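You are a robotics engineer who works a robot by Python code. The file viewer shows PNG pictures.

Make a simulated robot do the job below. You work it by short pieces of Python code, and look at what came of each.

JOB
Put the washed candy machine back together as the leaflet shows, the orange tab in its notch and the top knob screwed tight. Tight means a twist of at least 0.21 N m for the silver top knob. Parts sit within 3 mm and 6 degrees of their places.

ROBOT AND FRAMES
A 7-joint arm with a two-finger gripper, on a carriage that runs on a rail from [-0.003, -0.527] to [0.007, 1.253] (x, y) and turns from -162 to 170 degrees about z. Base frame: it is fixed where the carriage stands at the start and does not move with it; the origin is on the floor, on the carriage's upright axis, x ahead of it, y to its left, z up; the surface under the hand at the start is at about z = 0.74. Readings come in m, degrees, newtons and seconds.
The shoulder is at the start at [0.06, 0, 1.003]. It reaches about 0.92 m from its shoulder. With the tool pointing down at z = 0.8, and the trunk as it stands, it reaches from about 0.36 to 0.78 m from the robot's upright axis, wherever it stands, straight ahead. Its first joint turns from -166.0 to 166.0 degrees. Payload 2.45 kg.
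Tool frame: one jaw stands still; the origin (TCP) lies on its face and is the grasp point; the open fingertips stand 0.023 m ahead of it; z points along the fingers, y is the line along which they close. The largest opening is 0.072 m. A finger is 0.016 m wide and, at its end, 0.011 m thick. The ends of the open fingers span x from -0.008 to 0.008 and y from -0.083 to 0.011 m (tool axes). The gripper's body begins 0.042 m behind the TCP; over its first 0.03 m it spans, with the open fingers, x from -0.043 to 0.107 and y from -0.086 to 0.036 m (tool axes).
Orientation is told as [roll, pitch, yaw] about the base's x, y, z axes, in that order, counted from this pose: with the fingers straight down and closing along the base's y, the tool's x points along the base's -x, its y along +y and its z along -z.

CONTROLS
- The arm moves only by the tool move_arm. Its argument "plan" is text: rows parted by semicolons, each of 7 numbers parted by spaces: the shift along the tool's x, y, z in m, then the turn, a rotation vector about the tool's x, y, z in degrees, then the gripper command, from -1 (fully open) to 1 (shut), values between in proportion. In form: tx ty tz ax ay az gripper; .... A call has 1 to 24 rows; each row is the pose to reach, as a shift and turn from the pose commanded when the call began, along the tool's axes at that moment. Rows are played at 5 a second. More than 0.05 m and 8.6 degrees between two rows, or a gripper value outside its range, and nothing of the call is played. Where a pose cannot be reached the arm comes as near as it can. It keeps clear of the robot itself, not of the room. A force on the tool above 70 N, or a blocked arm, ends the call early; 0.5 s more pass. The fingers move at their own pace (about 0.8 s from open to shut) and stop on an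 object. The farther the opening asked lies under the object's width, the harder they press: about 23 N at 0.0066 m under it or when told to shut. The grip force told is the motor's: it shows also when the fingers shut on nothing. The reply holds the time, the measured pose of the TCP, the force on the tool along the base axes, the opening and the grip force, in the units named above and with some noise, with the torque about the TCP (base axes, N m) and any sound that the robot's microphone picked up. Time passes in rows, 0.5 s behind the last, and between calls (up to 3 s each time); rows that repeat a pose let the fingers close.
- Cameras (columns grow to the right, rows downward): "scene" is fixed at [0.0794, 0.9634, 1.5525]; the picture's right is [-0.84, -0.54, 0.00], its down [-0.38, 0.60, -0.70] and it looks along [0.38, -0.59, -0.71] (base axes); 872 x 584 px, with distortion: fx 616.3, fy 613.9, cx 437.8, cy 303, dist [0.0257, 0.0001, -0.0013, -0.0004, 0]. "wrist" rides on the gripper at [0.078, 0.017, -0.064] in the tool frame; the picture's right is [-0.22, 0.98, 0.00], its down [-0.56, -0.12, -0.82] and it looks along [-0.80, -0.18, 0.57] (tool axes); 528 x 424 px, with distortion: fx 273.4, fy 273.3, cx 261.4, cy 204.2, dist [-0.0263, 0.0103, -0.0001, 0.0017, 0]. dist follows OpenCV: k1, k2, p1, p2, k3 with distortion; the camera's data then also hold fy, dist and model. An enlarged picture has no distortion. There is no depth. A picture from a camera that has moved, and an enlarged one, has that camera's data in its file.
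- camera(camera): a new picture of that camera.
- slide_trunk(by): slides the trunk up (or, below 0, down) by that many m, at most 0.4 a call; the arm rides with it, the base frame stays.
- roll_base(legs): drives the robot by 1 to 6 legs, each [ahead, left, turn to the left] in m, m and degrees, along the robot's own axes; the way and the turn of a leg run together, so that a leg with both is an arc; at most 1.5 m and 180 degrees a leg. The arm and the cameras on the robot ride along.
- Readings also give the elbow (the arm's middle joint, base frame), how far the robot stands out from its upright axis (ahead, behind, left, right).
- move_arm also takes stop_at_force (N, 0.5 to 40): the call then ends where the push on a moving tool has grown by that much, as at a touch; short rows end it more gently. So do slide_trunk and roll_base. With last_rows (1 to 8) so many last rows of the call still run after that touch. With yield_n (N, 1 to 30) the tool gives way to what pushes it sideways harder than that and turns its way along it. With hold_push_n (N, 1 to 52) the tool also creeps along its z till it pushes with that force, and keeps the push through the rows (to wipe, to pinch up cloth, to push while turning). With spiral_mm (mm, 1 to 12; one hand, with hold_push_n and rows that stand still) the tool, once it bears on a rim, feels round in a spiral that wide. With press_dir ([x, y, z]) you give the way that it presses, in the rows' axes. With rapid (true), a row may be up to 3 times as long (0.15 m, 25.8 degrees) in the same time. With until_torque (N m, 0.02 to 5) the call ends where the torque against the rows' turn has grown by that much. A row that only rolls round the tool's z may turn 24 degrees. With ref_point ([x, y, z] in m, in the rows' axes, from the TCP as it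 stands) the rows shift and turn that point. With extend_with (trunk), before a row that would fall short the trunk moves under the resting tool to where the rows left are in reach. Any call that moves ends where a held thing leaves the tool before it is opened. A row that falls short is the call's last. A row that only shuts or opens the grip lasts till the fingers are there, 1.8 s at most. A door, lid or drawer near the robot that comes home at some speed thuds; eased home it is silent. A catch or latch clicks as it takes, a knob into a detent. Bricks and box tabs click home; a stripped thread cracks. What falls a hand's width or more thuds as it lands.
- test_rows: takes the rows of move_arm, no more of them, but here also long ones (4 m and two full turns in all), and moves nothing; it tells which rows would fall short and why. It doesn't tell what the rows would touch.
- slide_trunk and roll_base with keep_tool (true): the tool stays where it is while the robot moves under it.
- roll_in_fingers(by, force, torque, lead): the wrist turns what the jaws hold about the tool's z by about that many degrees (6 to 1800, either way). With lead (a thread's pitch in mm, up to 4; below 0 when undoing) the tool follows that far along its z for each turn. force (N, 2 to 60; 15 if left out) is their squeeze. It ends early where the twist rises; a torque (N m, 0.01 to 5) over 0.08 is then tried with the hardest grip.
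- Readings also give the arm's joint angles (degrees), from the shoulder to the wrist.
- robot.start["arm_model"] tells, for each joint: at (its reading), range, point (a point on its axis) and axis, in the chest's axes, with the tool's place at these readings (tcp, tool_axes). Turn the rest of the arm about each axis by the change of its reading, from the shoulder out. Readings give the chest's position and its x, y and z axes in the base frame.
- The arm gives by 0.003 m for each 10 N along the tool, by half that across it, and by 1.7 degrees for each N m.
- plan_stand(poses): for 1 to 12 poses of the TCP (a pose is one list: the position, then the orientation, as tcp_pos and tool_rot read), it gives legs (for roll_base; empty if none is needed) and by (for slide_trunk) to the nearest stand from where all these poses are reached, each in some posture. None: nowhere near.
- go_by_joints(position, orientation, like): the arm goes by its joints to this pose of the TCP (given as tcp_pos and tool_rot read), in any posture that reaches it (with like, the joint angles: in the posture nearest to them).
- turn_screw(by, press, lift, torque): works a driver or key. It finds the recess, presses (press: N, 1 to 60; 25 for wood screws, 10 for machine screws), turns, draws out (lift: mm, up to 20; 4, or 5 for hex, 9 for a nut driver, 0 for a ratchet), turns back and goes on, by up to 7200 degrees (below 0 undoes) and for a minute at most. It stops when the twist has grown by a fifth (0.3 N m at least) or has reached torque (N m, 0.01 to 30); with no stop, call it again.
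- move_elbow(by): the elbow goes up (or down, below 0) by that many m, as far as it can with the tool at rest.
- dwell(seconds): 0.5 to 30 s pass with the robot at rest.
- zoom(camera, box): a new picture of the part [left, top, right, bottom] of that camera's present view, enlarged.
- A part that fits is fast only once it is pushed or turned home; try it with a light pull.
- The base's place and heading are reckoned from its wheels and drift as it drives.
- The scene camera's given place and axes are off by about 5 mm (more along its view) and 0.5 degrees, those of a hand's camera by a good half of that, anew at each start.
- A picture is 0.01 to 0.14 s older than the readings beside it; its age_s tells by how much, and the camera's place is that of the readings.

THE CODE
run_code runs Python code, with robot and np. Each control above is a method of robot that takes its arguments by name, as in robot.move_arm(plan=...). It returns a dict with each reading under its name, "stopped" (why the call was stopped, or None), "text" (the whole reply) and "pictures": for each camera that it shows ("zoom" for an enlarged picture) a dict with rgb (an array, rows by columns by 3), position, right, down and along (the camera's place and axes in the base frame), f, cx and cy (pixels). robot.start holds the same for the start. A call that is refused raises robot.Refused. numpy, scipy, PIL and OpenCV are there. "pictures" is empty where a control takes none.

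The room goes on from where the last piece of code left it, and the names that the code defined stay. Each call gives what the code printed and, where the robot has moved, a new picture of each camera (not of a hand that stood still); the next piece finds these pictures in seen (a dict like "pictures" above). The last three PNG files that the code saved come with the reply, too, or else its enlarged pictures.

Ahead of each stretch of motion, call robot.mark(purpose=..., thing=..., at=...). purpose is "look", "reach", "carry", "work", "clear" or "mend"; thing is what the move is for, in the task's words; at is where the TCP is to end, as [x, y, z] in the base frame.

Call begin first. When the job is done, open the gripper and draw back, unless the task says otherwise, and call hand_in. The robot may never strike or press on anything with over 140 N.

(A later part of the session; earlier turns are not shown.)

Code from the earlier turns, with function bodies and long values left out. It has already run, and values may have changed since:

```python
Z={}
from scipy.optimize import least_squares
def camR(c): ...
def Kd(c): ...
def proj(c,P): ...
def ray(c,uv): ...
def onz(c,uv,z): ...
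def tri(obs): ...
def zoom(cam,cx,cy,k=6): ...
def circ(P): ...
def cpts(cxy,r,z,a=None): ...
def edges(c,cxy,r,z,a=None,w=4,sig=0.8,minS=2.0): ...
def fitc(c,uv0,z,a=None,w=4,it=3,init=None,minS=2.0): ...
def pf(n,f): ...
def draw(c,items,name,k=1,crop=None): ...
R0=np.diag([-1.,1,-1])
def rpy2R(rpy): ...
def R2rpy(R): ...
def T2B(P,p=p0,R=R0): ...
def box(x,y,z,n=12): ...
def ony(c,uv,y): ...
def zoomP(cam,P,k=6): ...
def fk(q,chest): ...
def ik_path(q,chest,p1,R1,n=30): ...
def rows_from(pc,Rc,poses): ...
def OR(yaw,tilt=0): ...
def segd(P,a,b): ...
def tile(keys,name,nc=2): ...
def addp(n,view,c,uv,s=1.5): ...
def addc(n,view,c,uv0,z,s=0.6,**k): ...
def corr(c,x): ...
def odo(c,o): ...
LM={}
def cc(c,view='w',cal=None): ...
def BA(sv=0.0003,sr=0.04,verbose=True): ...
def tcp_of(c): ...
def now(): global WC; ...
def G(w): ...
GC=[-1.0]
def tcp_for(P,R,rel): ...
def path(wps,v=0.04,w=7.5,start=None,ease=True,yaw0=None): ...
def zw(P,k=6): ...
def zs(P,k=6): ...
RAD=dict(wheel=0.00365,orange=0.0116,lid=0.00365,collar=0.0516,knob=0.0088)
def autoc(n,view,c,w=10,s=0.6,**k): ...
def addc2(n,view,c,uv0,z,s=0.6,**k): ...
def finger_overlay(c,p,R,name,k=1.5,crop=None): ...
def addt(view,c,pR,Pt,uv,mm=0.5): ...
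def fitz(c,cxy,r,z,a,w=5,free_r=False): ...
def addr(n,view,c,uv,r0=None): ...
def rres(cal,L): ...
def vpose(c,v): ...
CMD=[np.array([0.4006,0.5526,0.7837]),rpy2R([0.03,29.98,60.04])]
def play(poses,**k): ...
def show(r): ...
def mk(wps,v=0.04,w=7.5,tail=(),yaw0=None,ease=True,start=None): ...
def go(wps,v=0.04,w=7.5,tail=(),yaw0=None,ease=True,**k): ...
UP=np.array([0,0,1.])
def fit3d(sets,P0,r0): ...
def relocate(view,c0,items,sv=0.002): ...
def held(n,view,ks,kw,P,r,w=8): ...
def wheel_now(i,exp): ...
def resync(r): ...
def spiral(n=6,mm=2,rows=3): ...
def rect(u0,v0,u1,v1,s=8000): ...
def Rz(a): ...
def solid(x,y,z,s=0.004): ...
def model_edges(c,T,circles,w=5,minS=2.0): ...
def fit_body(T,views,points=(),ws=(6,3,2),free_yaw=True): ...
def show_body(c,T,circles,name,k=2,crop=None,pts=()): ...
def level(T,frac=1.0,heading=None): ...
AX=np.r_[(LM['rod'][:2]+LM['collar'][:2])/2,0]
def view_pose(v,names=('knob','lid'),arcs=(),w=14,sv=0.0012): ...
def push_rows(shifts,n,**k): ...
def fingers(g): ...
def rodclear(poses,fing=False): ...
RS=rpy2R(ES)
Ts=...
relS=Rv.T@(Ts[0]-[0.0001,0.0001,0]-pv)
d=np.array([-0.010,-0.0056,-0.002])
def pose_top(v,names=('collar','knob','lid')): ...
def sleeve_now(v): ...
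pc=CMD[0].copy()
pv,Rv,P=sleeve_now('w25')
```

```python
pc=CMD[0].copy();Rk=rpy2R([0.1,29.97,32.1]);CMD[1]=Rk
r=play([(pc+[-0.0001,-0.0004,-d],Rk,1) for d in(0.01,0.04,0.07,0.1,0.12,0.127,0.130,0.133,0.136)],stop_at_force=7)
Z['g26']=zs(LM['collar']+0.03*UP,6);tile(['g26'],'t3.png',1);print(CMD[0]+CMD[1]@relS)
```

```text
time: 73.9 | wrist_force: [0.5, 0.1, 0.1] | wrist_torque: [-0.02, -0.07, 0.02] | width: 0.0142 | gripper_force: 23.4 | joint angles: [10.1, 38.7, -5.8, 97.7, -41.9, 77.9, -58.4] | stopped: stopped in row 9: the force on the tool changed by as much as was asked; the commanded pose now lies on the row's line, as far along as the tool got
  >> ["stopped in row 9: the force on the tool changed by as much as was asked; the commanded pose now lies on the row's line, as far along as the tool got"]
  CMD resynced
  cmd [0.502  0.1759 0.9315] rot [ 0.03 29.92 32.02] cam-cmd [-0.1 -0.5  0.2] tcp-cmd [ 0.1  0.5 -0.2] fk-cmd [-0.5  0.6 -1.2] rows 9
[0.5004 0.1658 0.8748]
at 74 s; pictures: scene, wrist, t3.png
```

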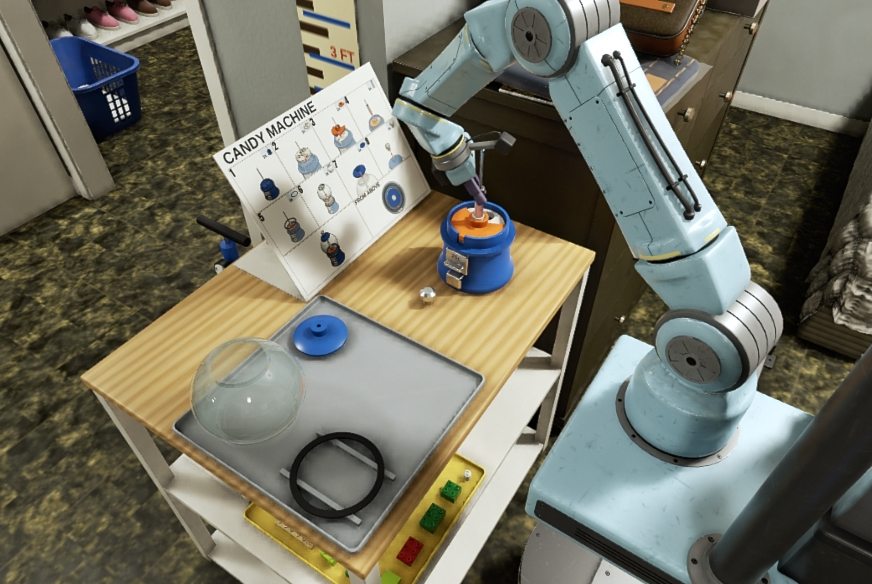

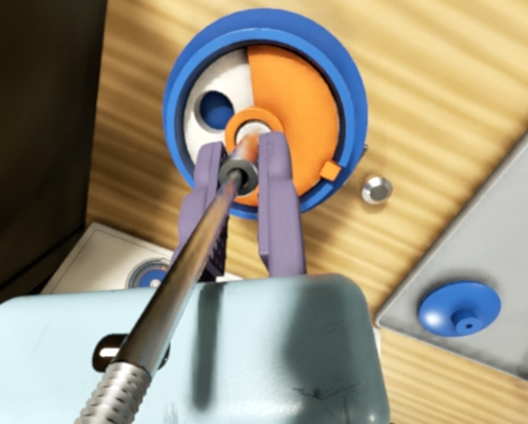

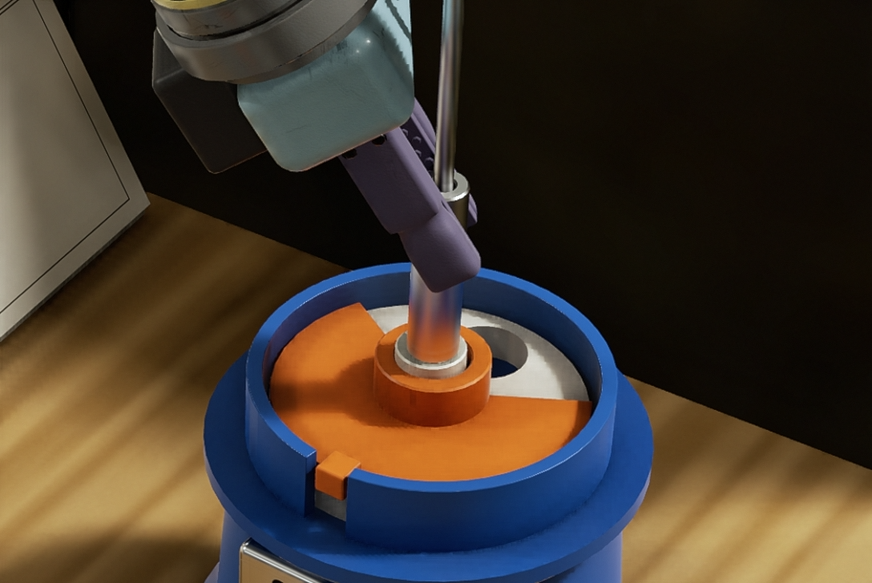

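```python
Z['ring2']=zs(LM['ring'],5.5);cr=cc(Z['ring2'],'S')
def bright(c,g=0.5):
    d=dict(c);d['rgb']=(255*(c['rgb']/255.)**g).astype(np.uint8);return d
def arcs(c,P):
    a=np.degrees(np.arctan2(*(c['position']-P)[1::-1]));return np.linspace(a-70,a+70,60),np.linspace(a+110,a+250,60)
x=np.array([*LM['ring'][:2],0.7548,0.7515,0.068,0.058])
for it in range(3):
    sets=[]
    for c in(cr,cc(Z['w4_ring'],'w4'),cc(Z['w11r'],'w11'),cc(Z['w1_ring'],'w1')):
        near,far=arcs(c,LM['ring'])
        for a,iz,ir in((far,2,4),(near,3,4),(near,2,5),(far,3,5)):
            e=edges(c,x[:2],x[ir],x[iz],a,w=4,minS=5)
            if len(e)>3:sets.append((c,e,iz,ir))
    s=least_squares(lambda x:np.concatenate([np.hypot(*(onz(c,e,x[iz])[:,:2]-x[:2]).T)-x[ir] for c,e,iz,ir in sets]),x,loss='cauchy',f_scale=0.0002,x_scale=0.001);x=s.x
print(x,np.median(abs(s.fun))*1e3);RING=x
cb=cc(Z['b20'],'S');pf('collar out',fitc(cb,None,0.8636,init=(AX[:2],0.057),w=3));pf('collar out w',fitc(cc(Z['w22c'],'w22'),None,0.8636,init=(AX[:2],0.057),w=3))
print('flange',fitz(cb,LM['collar'][:2],0.0697,0.839,np.r_[np.linspace(-10,60,30),np.linspace(120,240,50)],free_r=True))
print('collar foot',fitz(cb,LM['collar'][:2],0.0568,0.839,np.linspace(100,190,40)))
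draw(bright(cr),[cpts(x,x[4],x[2]),cpts(x,x[5],x[2])],'o1.png',k=1.6)
print('bars',onz(cc(Z['ring'],'S'),[(343,61),(729,298),(161,260),(557,524)],0.7515))
```

```text
[0.4395 0.6638 0.7559 0.7532 0.0677 0.0578] 0.08313463098954393
collar out     c=[0.5009 0.1654] d=113.46mm z=0.8636 rms=0.08 n=109
collar out w   c=[0.5009 0.1653] d=113.38mm z=0.8636 rms=0.09 n=98
flange (np.float64(0.83990938999536), np.float64(0.06972044204254237), np.float64(0.06495021801573853), 79)
collar foot (np.float64(0.8400552458399139), 0.0568, np.float64(0.3009223949432954), 40)
bars [[0.5119 0.6229 0.7515]
 [0.367  0.6234 0.7515]
 [0.5121 0.7029 0.7515]
 [0.367  0.7035 0.7515]]
at 74 s; pictures: o1.png
```

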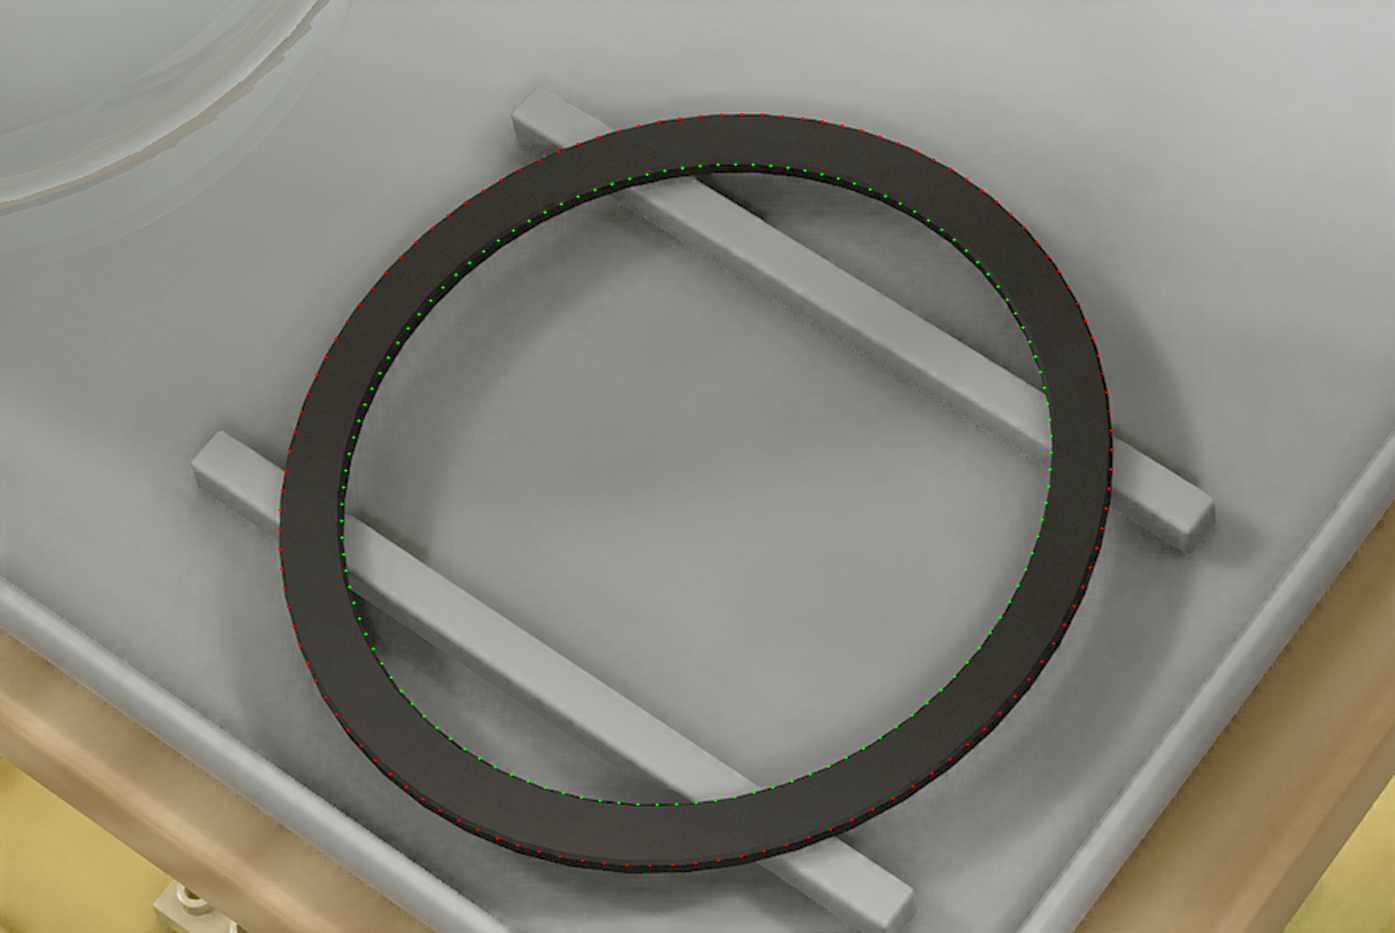

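```python
p,R=CMD[0].copy(),CMD[1].copy();e=R2rpy(R)
E0=[0,0,0]
pr=np.array([RING[0],RING[1]-RING[5]+0.0006+0.0004,0.7518+0.023])
p1=p+0.003*R[:,1]
rel=[(p,R,G(0.024)),(p1,R,G(0.028))];GC[0]=rel[-1][2]
poses=mk([(p1+0.002*R[:,1]+[0.027,0.017,0.02],e,G(0.028)),(np.array([0.535,0.28,0.955]),[0,24,27],G(0.028)),(np.array([0.455,0.54,0.86]),[0,3,3],G(0.024)),(pr+[0,0.003,0.016],E0,G(0.022))],start=(p1,R),v=0.04)
print(rodclear(rel+poses),rodclear(rel+poses,True))
if min(rodclear(rel+poses).min(),rodclear(poses,True).min())>4:
    robot.mark(purpose='clear',thing='steel sleeve',at=p1.tolist())
    r=play(rel)
    robot.mark(purpose='reach',thing='black ring',at=pr.tolist())
    r=play(poses)
    Z['w27']=zoom('wrist',340,190,1.5);Z['g27']=zs(pr,6);Z['b27']=zoom('scene',478,215,6)
    tile(['w27'],'t1.png',1);tile(['g27'],'t2.png',1);tile(['b27'],'t3.png',1)
```

```text
[  8.   8.  13.  21.  55.  79.  93. 114. 139. 169. 202. 236. 269. 300. 329. 350. 358.] [  5.   8.   6.  24.  47.  78. 112. 146. 180. 215. 250. 285. 319. 351. 380. 403. 411.]
time: 75.0 | wrist_force: [0.1, 0.0, -0.4] | wrist_torque: [0.0, -0.01, 0.01] | width: 0.0284 | gripper_force: 0.0 | joint angles: [9.9, 38.5, -5.7, 98.2, -41.8, 77.6, -57.9] | stopped: None
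  cmd [0.5004 0.1784 0.9315] rot [ 0.18 29.84 32.13] cam-cmd [-0.1  1.2 -0.8] tcp-cmd [ 0.2  1.2 -1.7] fk-cmd [-0.3  0.8 -1.4] rows 2
time: 78.4 | wrist_force: [0.9, -0.5, 0.9] | wrist_torque: [0.0, 0.0, 0.02] | width: 0.0224 | gripper_force: 0.1 | joint angles: [-35.4, 44.4, -1.7, 116.8, -1.2, 22.1, 23.5] | stopped: None
  cmd [0.4395 0.6101 0.7908] rot [0.07 0.36 0.19] cam-cmd [ 0.2  0.1 -0.7] tcp-cmd [-1.3 -1.1 -0.4] fk-cmd [-1.8 -0.5 -1.3] rows 15
at 78 s; pictures: scene, wrist, t1.png, t2.png, t3.png
```

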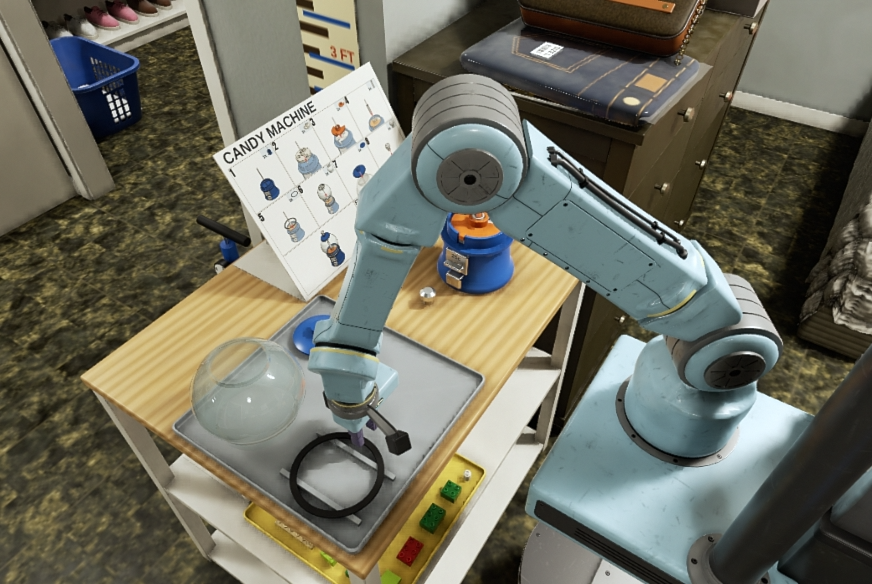

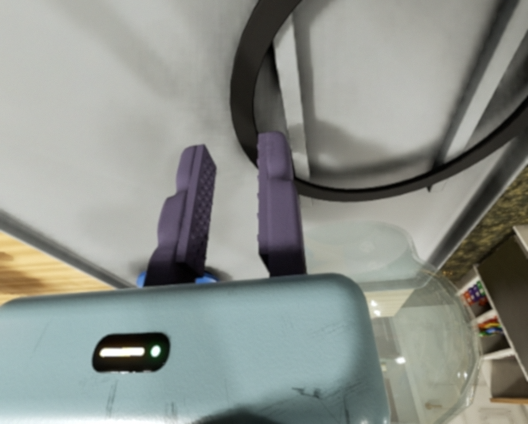

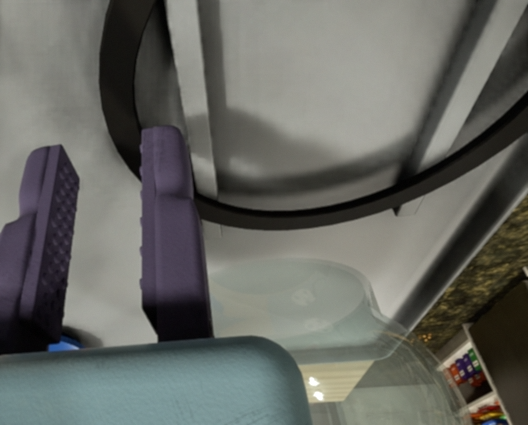

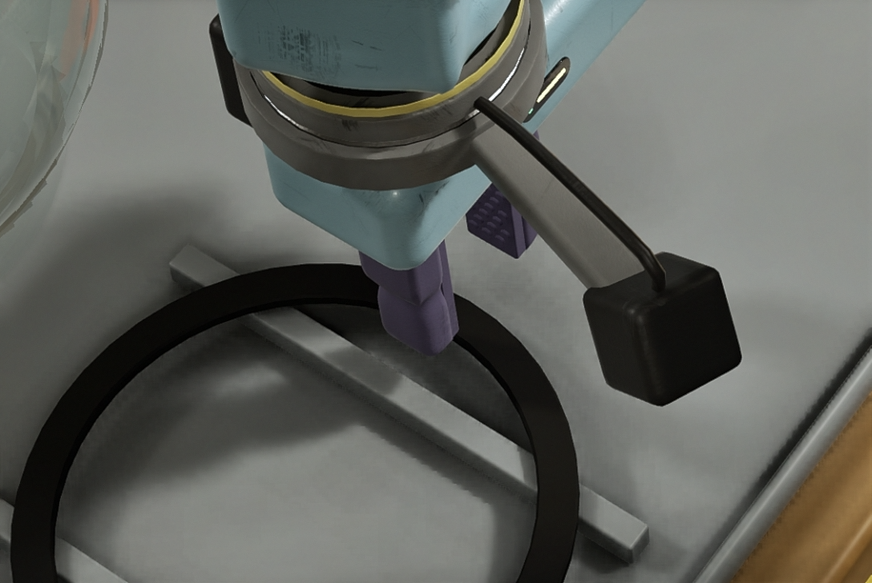

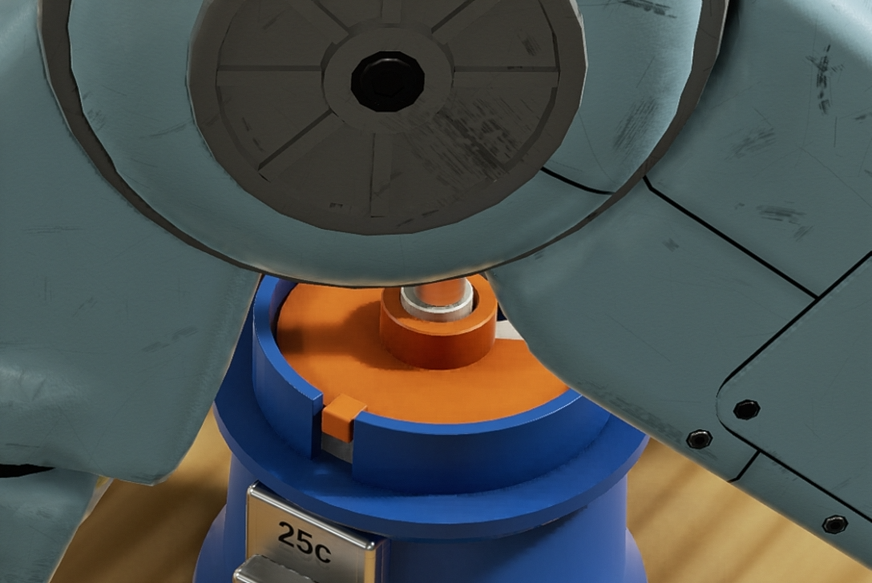

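```python
Z['w27g']=zoom('wrist',395,320,2);Z['w27n']=zoom('wrist',262,75,3)
def ring_sets(c,T,ro=0.0677,ri=0.0578,h=0.003):
    near,far=arcs(c,T[0]);a=near.mean()-np.degrees(np.arctan2(T[1][1,0],T[1][0,0]))
    return a
cw=cc(Z['w27']);T=(np.r_[RING[:2],0.7559],np.eye(3))
RW=[(0.0677,0,-25,45),(0.0578,-0.003,-25,45),(0.0677,0,-135,-85),(0.0578,0,-140,-122)]
Tr=fit_body(T,[(cw,RW),(cc(Z['w27n']),RW[2:]+[(0.0578,-0.003,-110,-92)])],ws=(6,4,3),free_yaw=False)
print((Tr[0]-T[0])*1e3,tcp_of(WC)[0]-(Tr[0]-T[0]))
RC=[(0.0677,0,0,360),(0.0578,0,0,360),(0.0578,-0.003,0,360)]
show_body(bright(cw),Tr,RC,'o1.png');show_body(bright(cc(Z['w27n'])),Tr,RC,'o2.png');draw(Z['w27g'],[],'o3.png',k=2)
```

```text
body [0.4385 0.6656 0.756 ] axis lean deg [-0.82  0.11] heading -0.0 med px 0.46
[-0.9535  1.7654  0.0815] [0.4406 0.6085 0.79  ]
at 78 s; pictures: o1.png, o2.png, o3.png
```

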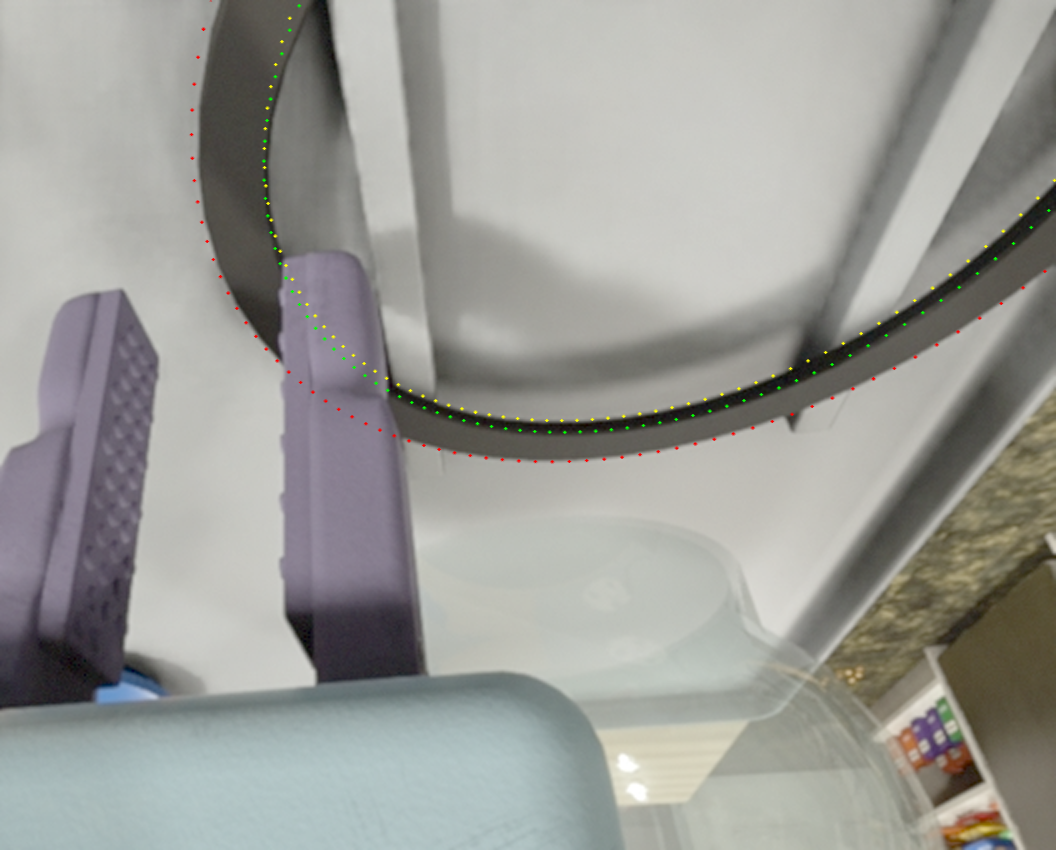

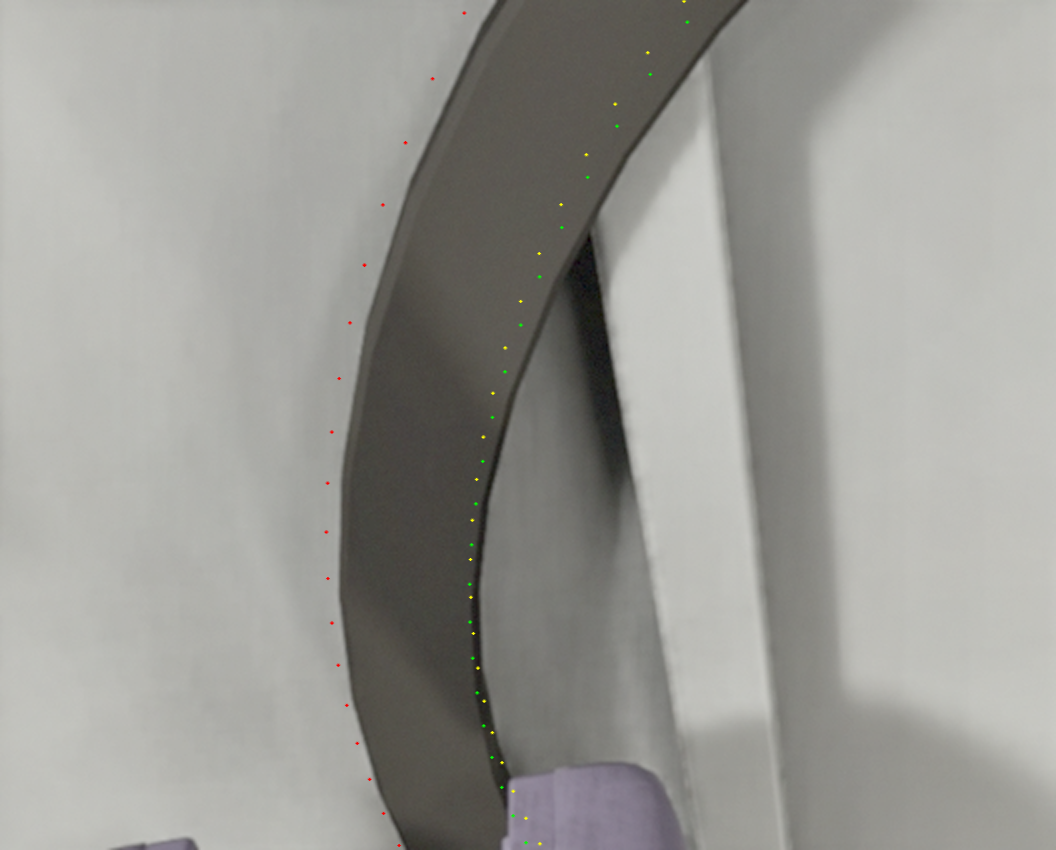

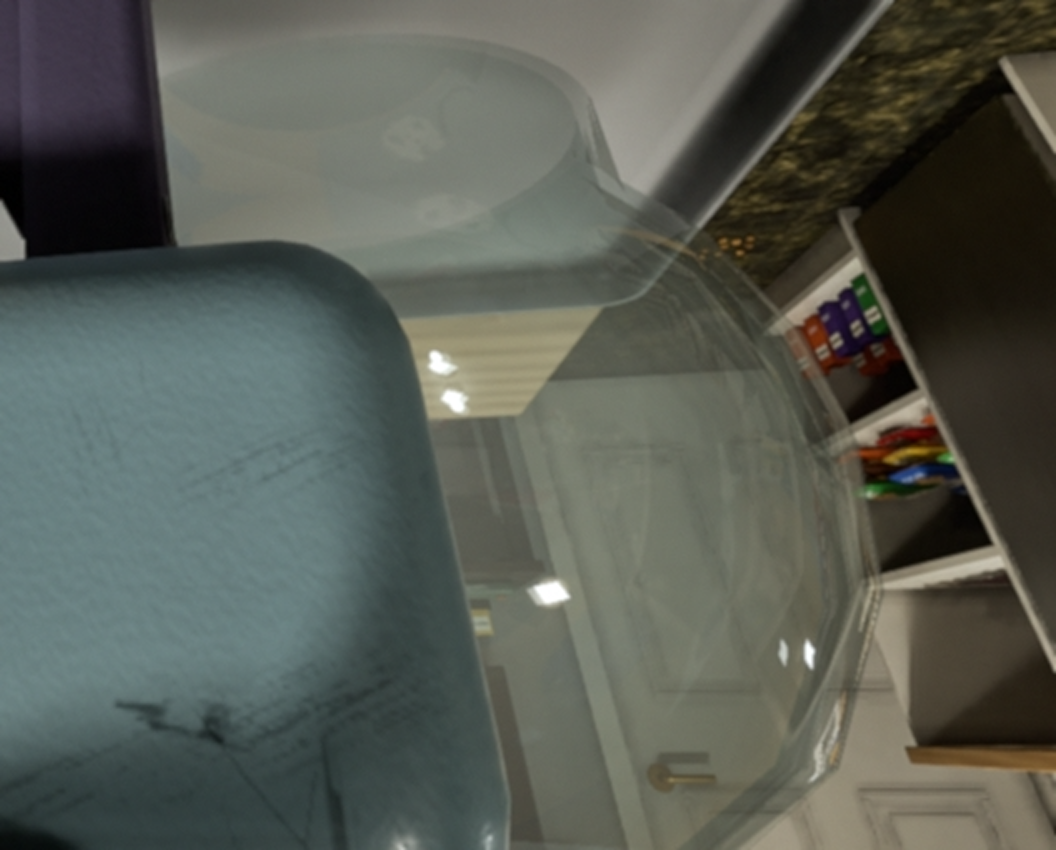

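```python
def fit_shift(T,views,ws=(20,10,5,3),minS=8):
    for w in ws:
        E=[(c,model_edges(c,T,cs,w,minS)) for c,cs in views]
        f=lambda x:np.concatenate([((proj(c,T2B(M,T[0]+x,T[1]))-e)*n).sum(1) for c,(M,e,n) in E])
        s=least_squares(f,np.zeros(3),x_scale=.001,loss='soft_l1',f_scale=w/4);T=(T[0]+s.x,T[1])
    print('shift fit',T[0],'med px',np.median(abs(s.fun)).round(2));return T
Tr=fit_shift(T,[(cw,RW),(cc(Z['w27n']),RW[2:]+[(0.0578,-0.003,-110,-92)])])
pv=tcp_of(WC)[0]-(Tr[0]-T[0]);Rv=tcp_of(WC)[1];print((Tr[0]-T[0])*1e3,pv)
show_body(bright(cw),Tr,RC,'o1.png');show_body(bright(cc(Z['w27n'])),Tr,RC,'o2.png')
draw(bright(cc(Z['g27'],'S'),.7),[T2B(box((-.008,.008),(0,.011),(0,.023),12),pv,Rv),T2B(box((-.008,.008),(-.0224,-.0224),(0,.023),12),pv,Rv)],'o3.png',k=5,crop=(350,170,560,370))
```

```text
shift fit [0.4403 0.6659 0.7557] med px 0.25
[ 0.7927  2.0438 -0.2493] [0.4388 0.6082 0.7903]
at 78 s; pictures: o1.png, o2.png, o3.png
```

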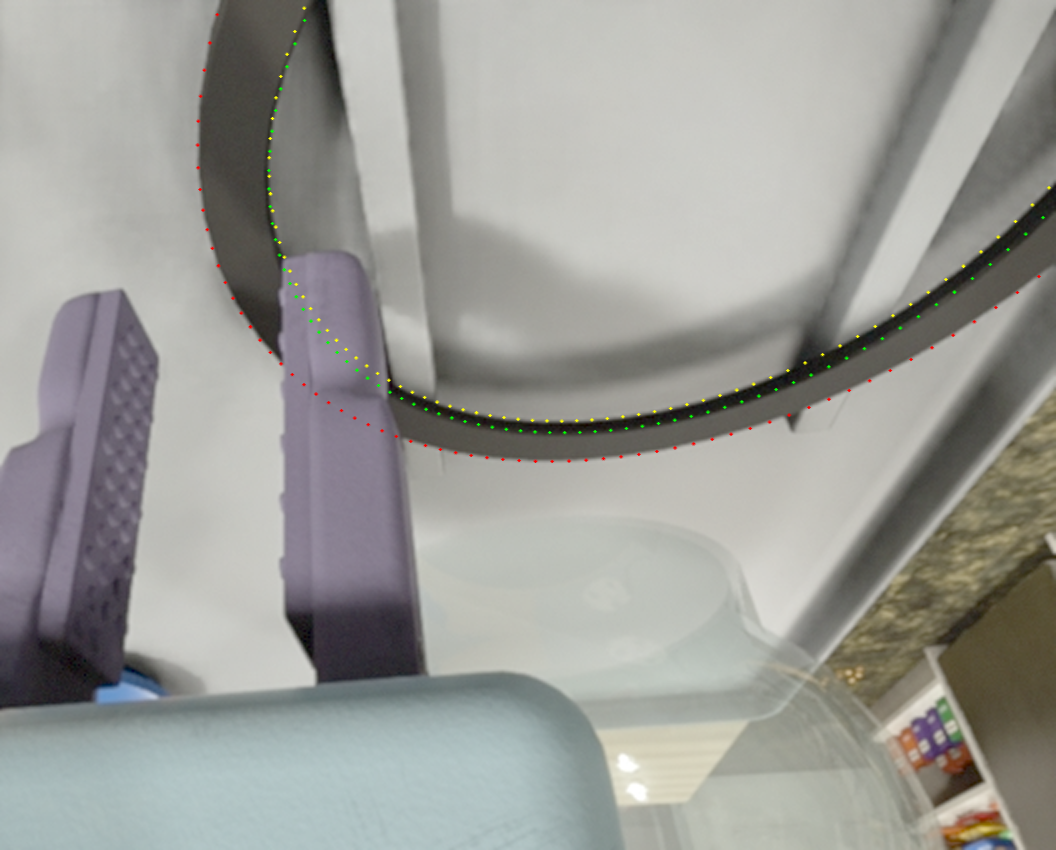

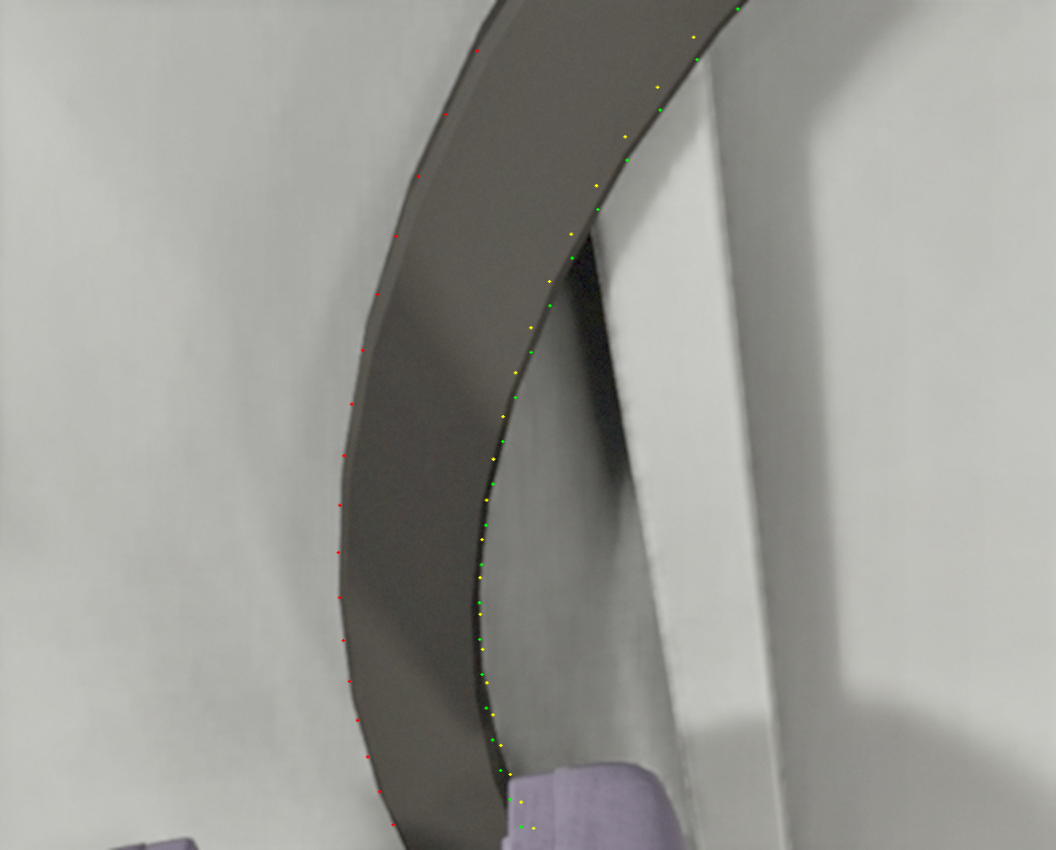

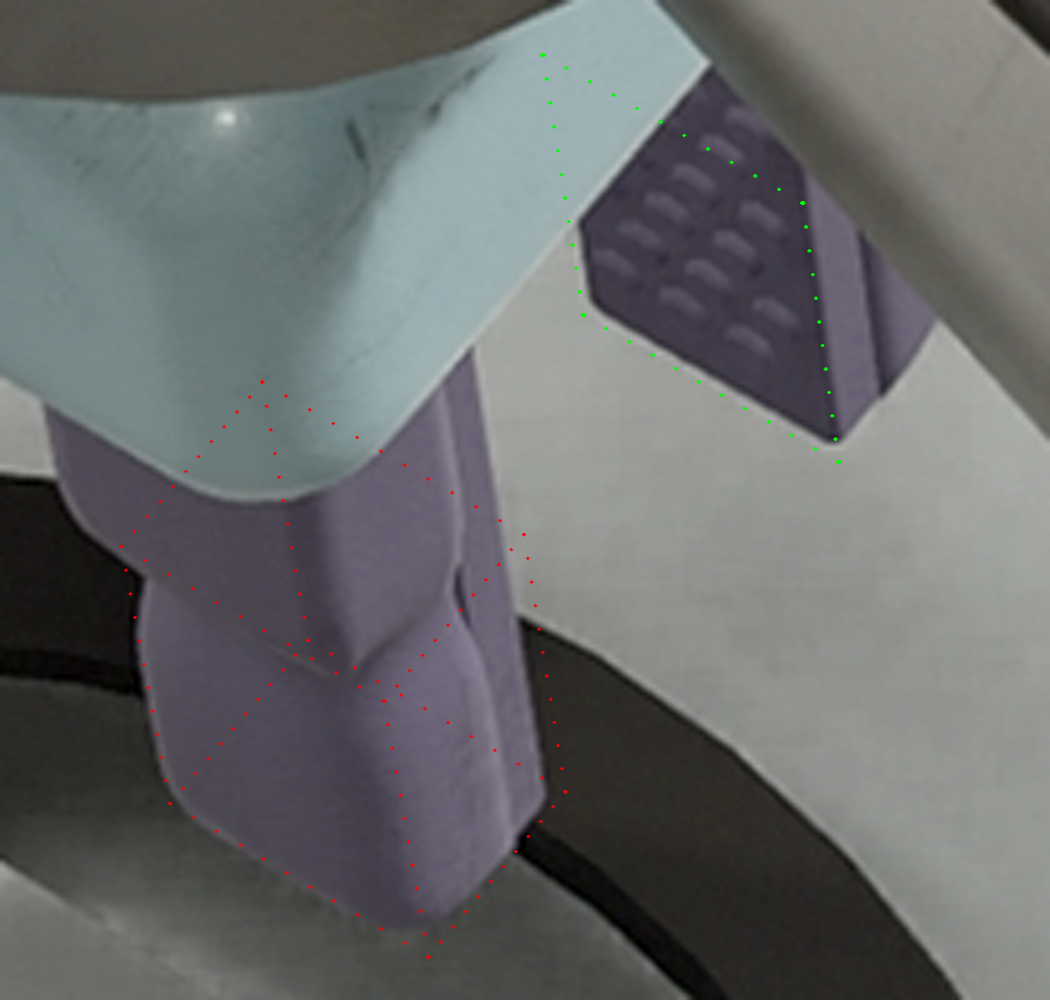

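```python
CMD[:]=[pv,Rv]
pr=np.array([0.4395,0.6079,0.7744])
r=go([(pr,E0,G(0.020))],v=0.006,stop_at_force=6)
Z['w28']=zoom('wrist',340,190,1.5);Z['w28n']=zoom('wrist',262,90,3)
Tr=fit_shift(T,[(cc(Z['w28']),RW),(cc(Z['w28n']),[(0.0677,0,-135,-85),(0.0578,0,-140,-122)])])
pv=tcp_of(WC)[0]-(Tr[0]-T[0]);print(pv)
tile(['w28','w28n'],'t1.png')
```

```text
time: 79.7 | wrist_force: [0.4, -0.7, 0.6] | wrist_torque: [0.0, 0.0, 0.02] | width: 0.0194 | gripper_force: 0.2 | joint angles: [-35.2, 46.2, -1.6, 116.6, -0.3, 19.6, 24.2] | stopped: None
  cmd [0.4395 0.6079 0.7744] rot [ 0.27 -0.22 -0.17] cam-cmd [1.5 0.1 1.8] tcp-cmd [1.  2.6 1.2] fk-cmd [0.2 1.6 1.3] rows 5
shift fit [0.4401 0.663  0.7551] med px 0.22
[0.4403 0.6088 0.777 ]
at 80 s; pictures: scene, wrist, t1.png
```

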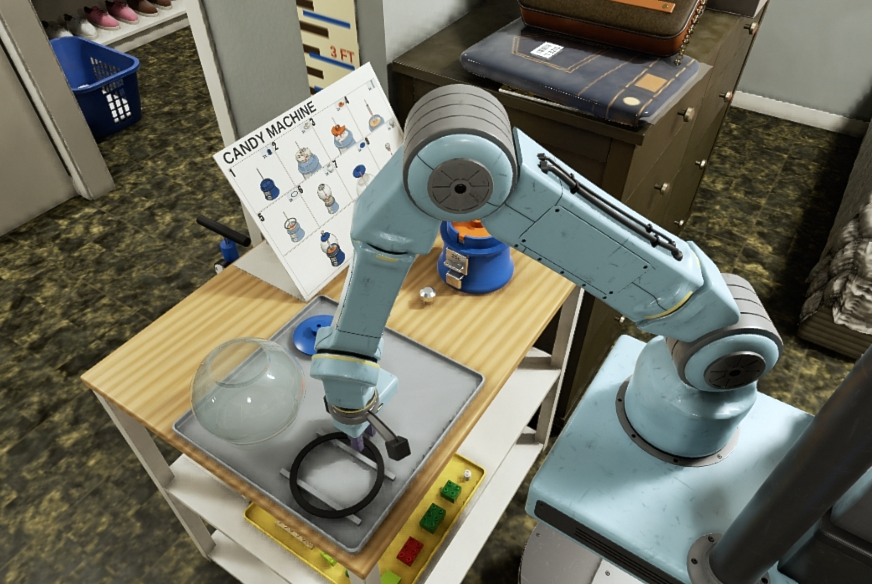

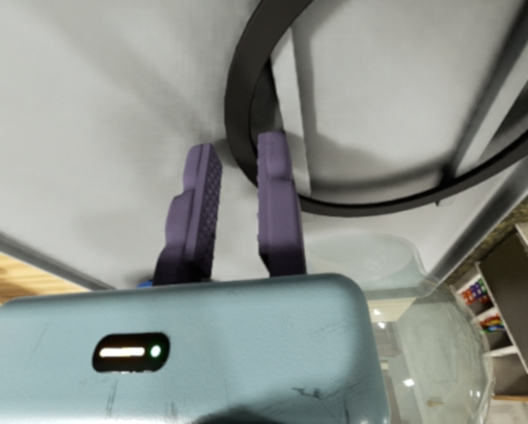

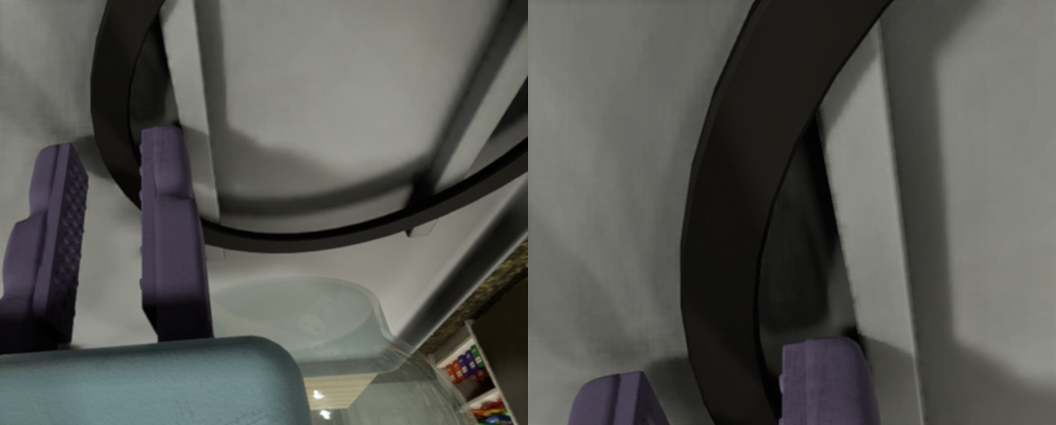

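```python
pc=CMD[0]+[-0.0006,-0.0016,-0.0027]
r=play([(pc,R0,G(0.0194)),(pc,R0,G(0.014)),(pc,R0,1.0)])
Z['w29']=zoom('wrist',340,190,1.5);Z['w29n']=zoom('wrist',262,100,3)
Tr=fit_shift(T,[(cc(Z['w29']),RW),(cc(Z['w29n']),[(0.0677,0,-135,-105),(0.0578,0,-140,-122)])])
pc_,Rc_=tcp_of(WC);relR=Rc_.T@(Tr[0]-pc_);print('ring top centre in tool',relR)
tile(['w29','w29n'],'t1.png')
```

```text
time: 80.9 | wrist_force: [-0.4, -0.1, -0.3] | wrist_torque: [0.01, -0.01, 0.04] | width: 0.0096 | gripper_force: 22.4 | joint angles: [-35.1, 46.5, -1.5, 116.9, -0.1, 19.0, 24.2] | stopped: None
  >> ['mean force: [-0.27, -0.09, 0.0]']
  cmd [0.4389 0.6063 0.7717] rot [ 0.25 -0.1  -0.22] cam-cmd [-1.1  1.4  0.7] tcp-cmd [1.  1.8 0.2] fk-cmd [-1.  2.  1.] rows 3
shift fit [0.4382 0.6654 0.7551] med px 0.23
ring top centre in tool [-0.0001  0.0576  0.0175]
at 81 s; pictures: scene, wrist, t1.png
```

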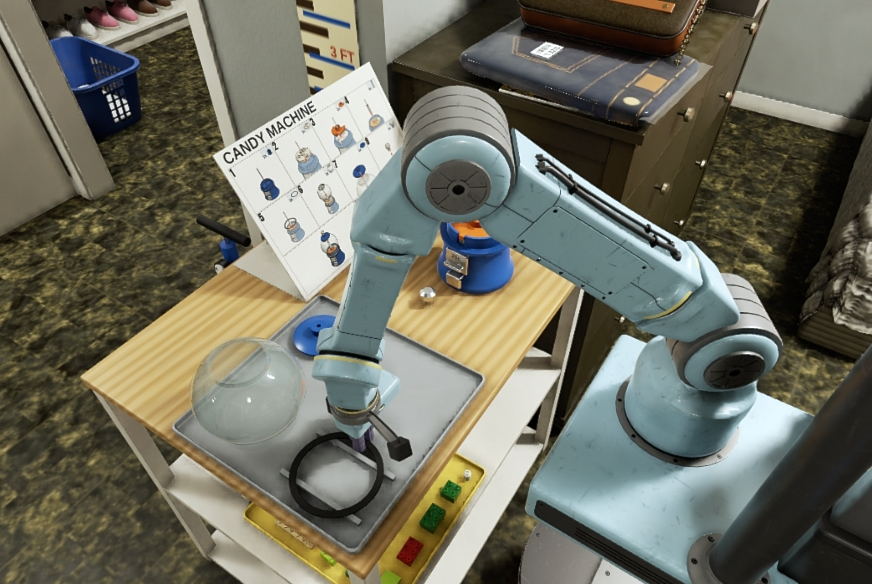

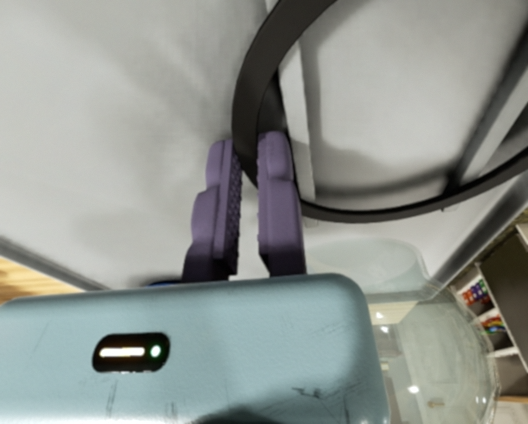

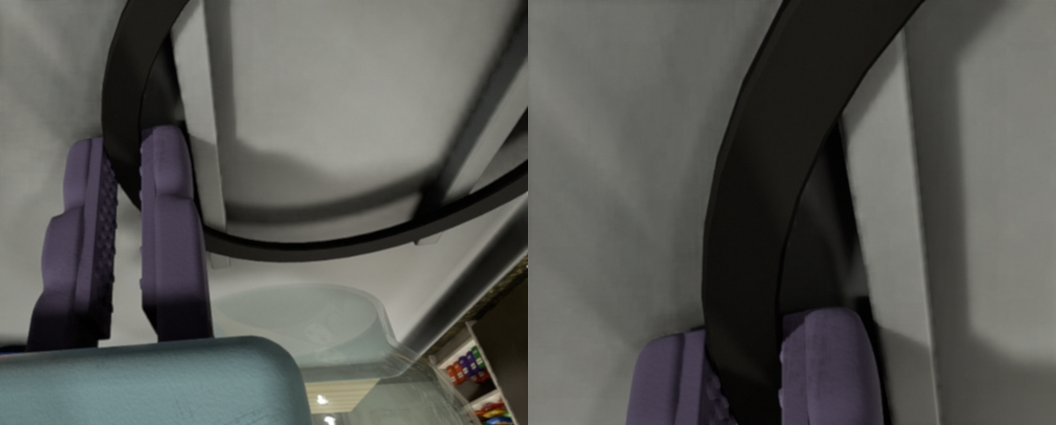

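```python
CMD[0]=CMD[0]+[-0.0002,0.0015,0.001]
pc=CMD[0].copy();pt=np.array([AX[0],AX[1]-0.0576,1.05])
robot.mark(purpose='carry',thing='black ring',at=[pt[0],pt[1],0.887])
poses=mk([(pc+[0,-0.006,0.05],E0,1),(np.array([0.48,0.33,1.02]),E0,1),(np.array([0.498,0.17,1.075]),E0,1),(pt,E0,1)],v=0.038)
print(np.array([x[0] for x in poses])[-8:],rodclear(poses,True))
r=play(poses)
Pc=CMD[0]+CMD[1]@relR
Z['w30']=zoom('wrist',340,190,1.5);Z['g30']=zs(Pc,5)
tile(['w30'],'t1.png',1);draw(bright(Z['g30'],.6),[],'t3.png')
```

```text
[[0.4815 0.3183 1.0254]
 [0.4858 0.2853 1.0406]
 [0.4899 0.2519 1.0549]
 [0.4938 0.2176 1.067 ]
 [0.4972 0.182  1.0744]
 [0.4995 0.146  1.0709]
 [0.5008 0.1183 1.0572]
 [0.5011 0.1077 1.05  ]] [430. 426. 413. 389. 362. 332. 301. 269. 237. 205. 172. 138. 105.  72.  44.  28.  25.  35.  43.]
time: 85.2 | wrist_force: [-0.2, -0.1, 0.2] | wrist_torque: [0.0, -0.01, -0.04] | width: 0.009 | gripper_force: 23.2 | joint angles: [21.0, 25.1, -11.5, 94.4, -14.0, 71.9, -54.9] | stopped: None
  cmd [0.5011 0.1077 1.05  ] rot [ 0.38 -0.13 -0.21] cam-cmd [-1.4  0.1 -0.7] tcp-cmd [ 0.1  0.9 -1.1] fk-cmd [-0.6  1.  -1.2] rows 19
at 85 s; pictures: scene, wrist, t1.png, t3.png
```

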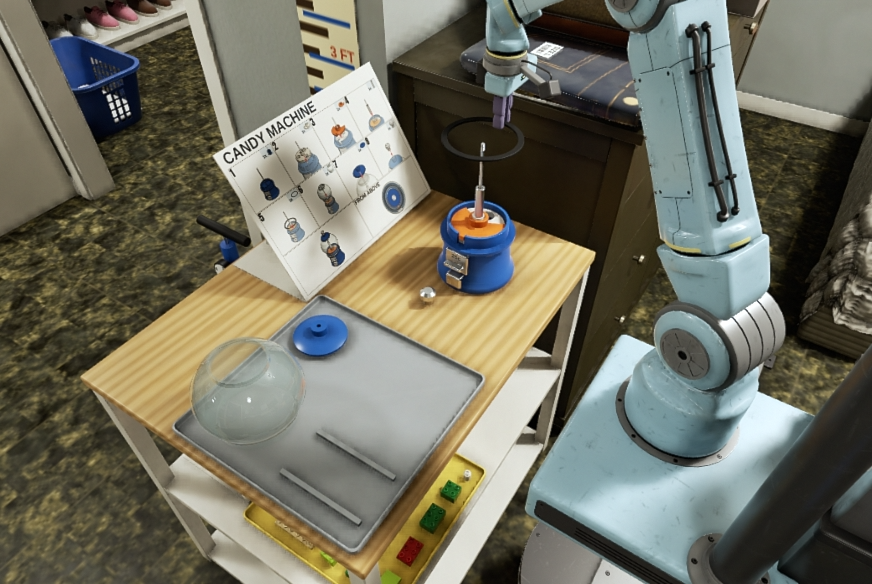

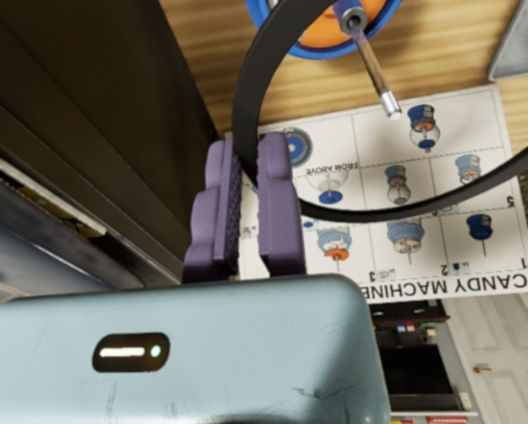

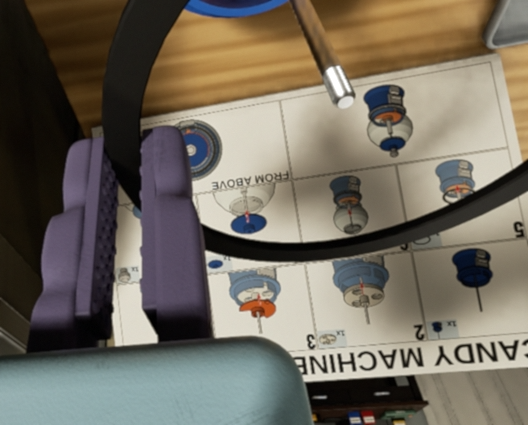

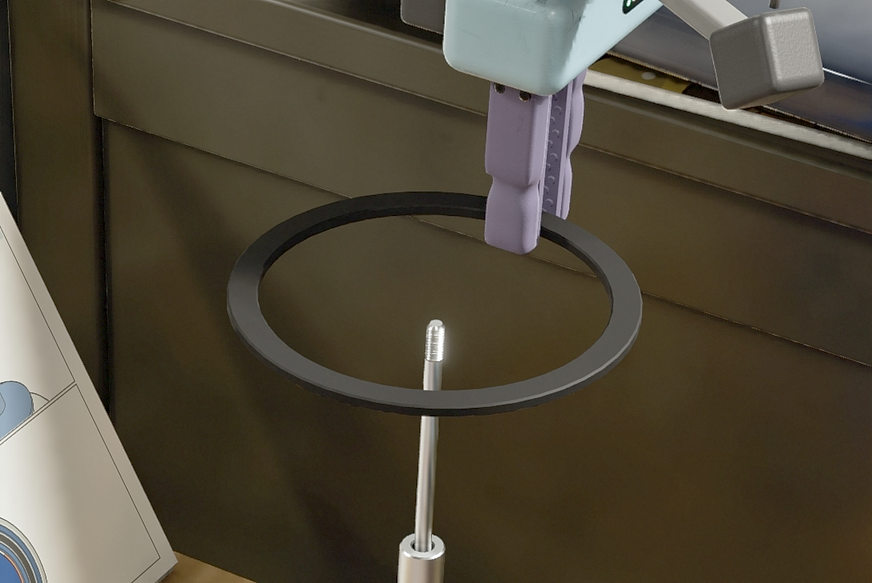

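```python
Z['w30n']=zoom('wrist',262,100,3);Z['w30r']=zw(LM['rod'],6)
cg=bright(cc(Z['g30'],'S'),.6)
RS_=[(0.0677,0,235,255),(0.0677,0,285,385),(0.0677,-0.003,50,190),(0.0578,0,40,200),(0.0578,-0.003,285,370)]
T=(Pc,np.eye(3))
Tw=fit_body(T,[(cc(Z['w30']),RW),(cc(Z['w30n']),[(0.0677,0,-135,-105),(0.0578,0,-140,-122)])],ws=(12,6,3),free_yaw=False)
Tg=fit_body(T,[(cg,RS_)],ws=(8,4,2),free_yaw=False)
pc_,Rc_=tcp_of(WC);print(Rc_.T@(Tw[0]-pc_))
show_body(cg,Tg,RC,'o1.png',k=3,crop=(210,170,660,430))
for roll in(0,-2,-3,-4):
    Rr=rpy2R([roll,0,0]);print(roll,rodclear([(tcp_for(AX+0.866*UP,Rr,relR),Rr,1)]))
Z['g30b']=zs(CMD[0]+0.1*UP,4)
draw(cc(Z['g30b'],'S'),[T2B(cpts((0,0),rr,z),*CMD) for rr,z in[(.036,-.076),(.038,-.11),(.045,-.13),(.055,-.15)]],'o2.png',k=1.5)
```

```text
body [0.5003 0.1655 1.0322] axis lean deg [ 0.24 -0.23] heading 0.0 med px 0.27
body [0.5014 0.1669 1.0321] axis lean deg [ 0.11 -0.46] heading 0.0 med px 0.25
[-0.0004  0.0576  0.0175]
0 [10.]
-2 [5.]
-3 [2.]
-4 [-0.]
at 85 s; pictures: o1.png, o2.png
```

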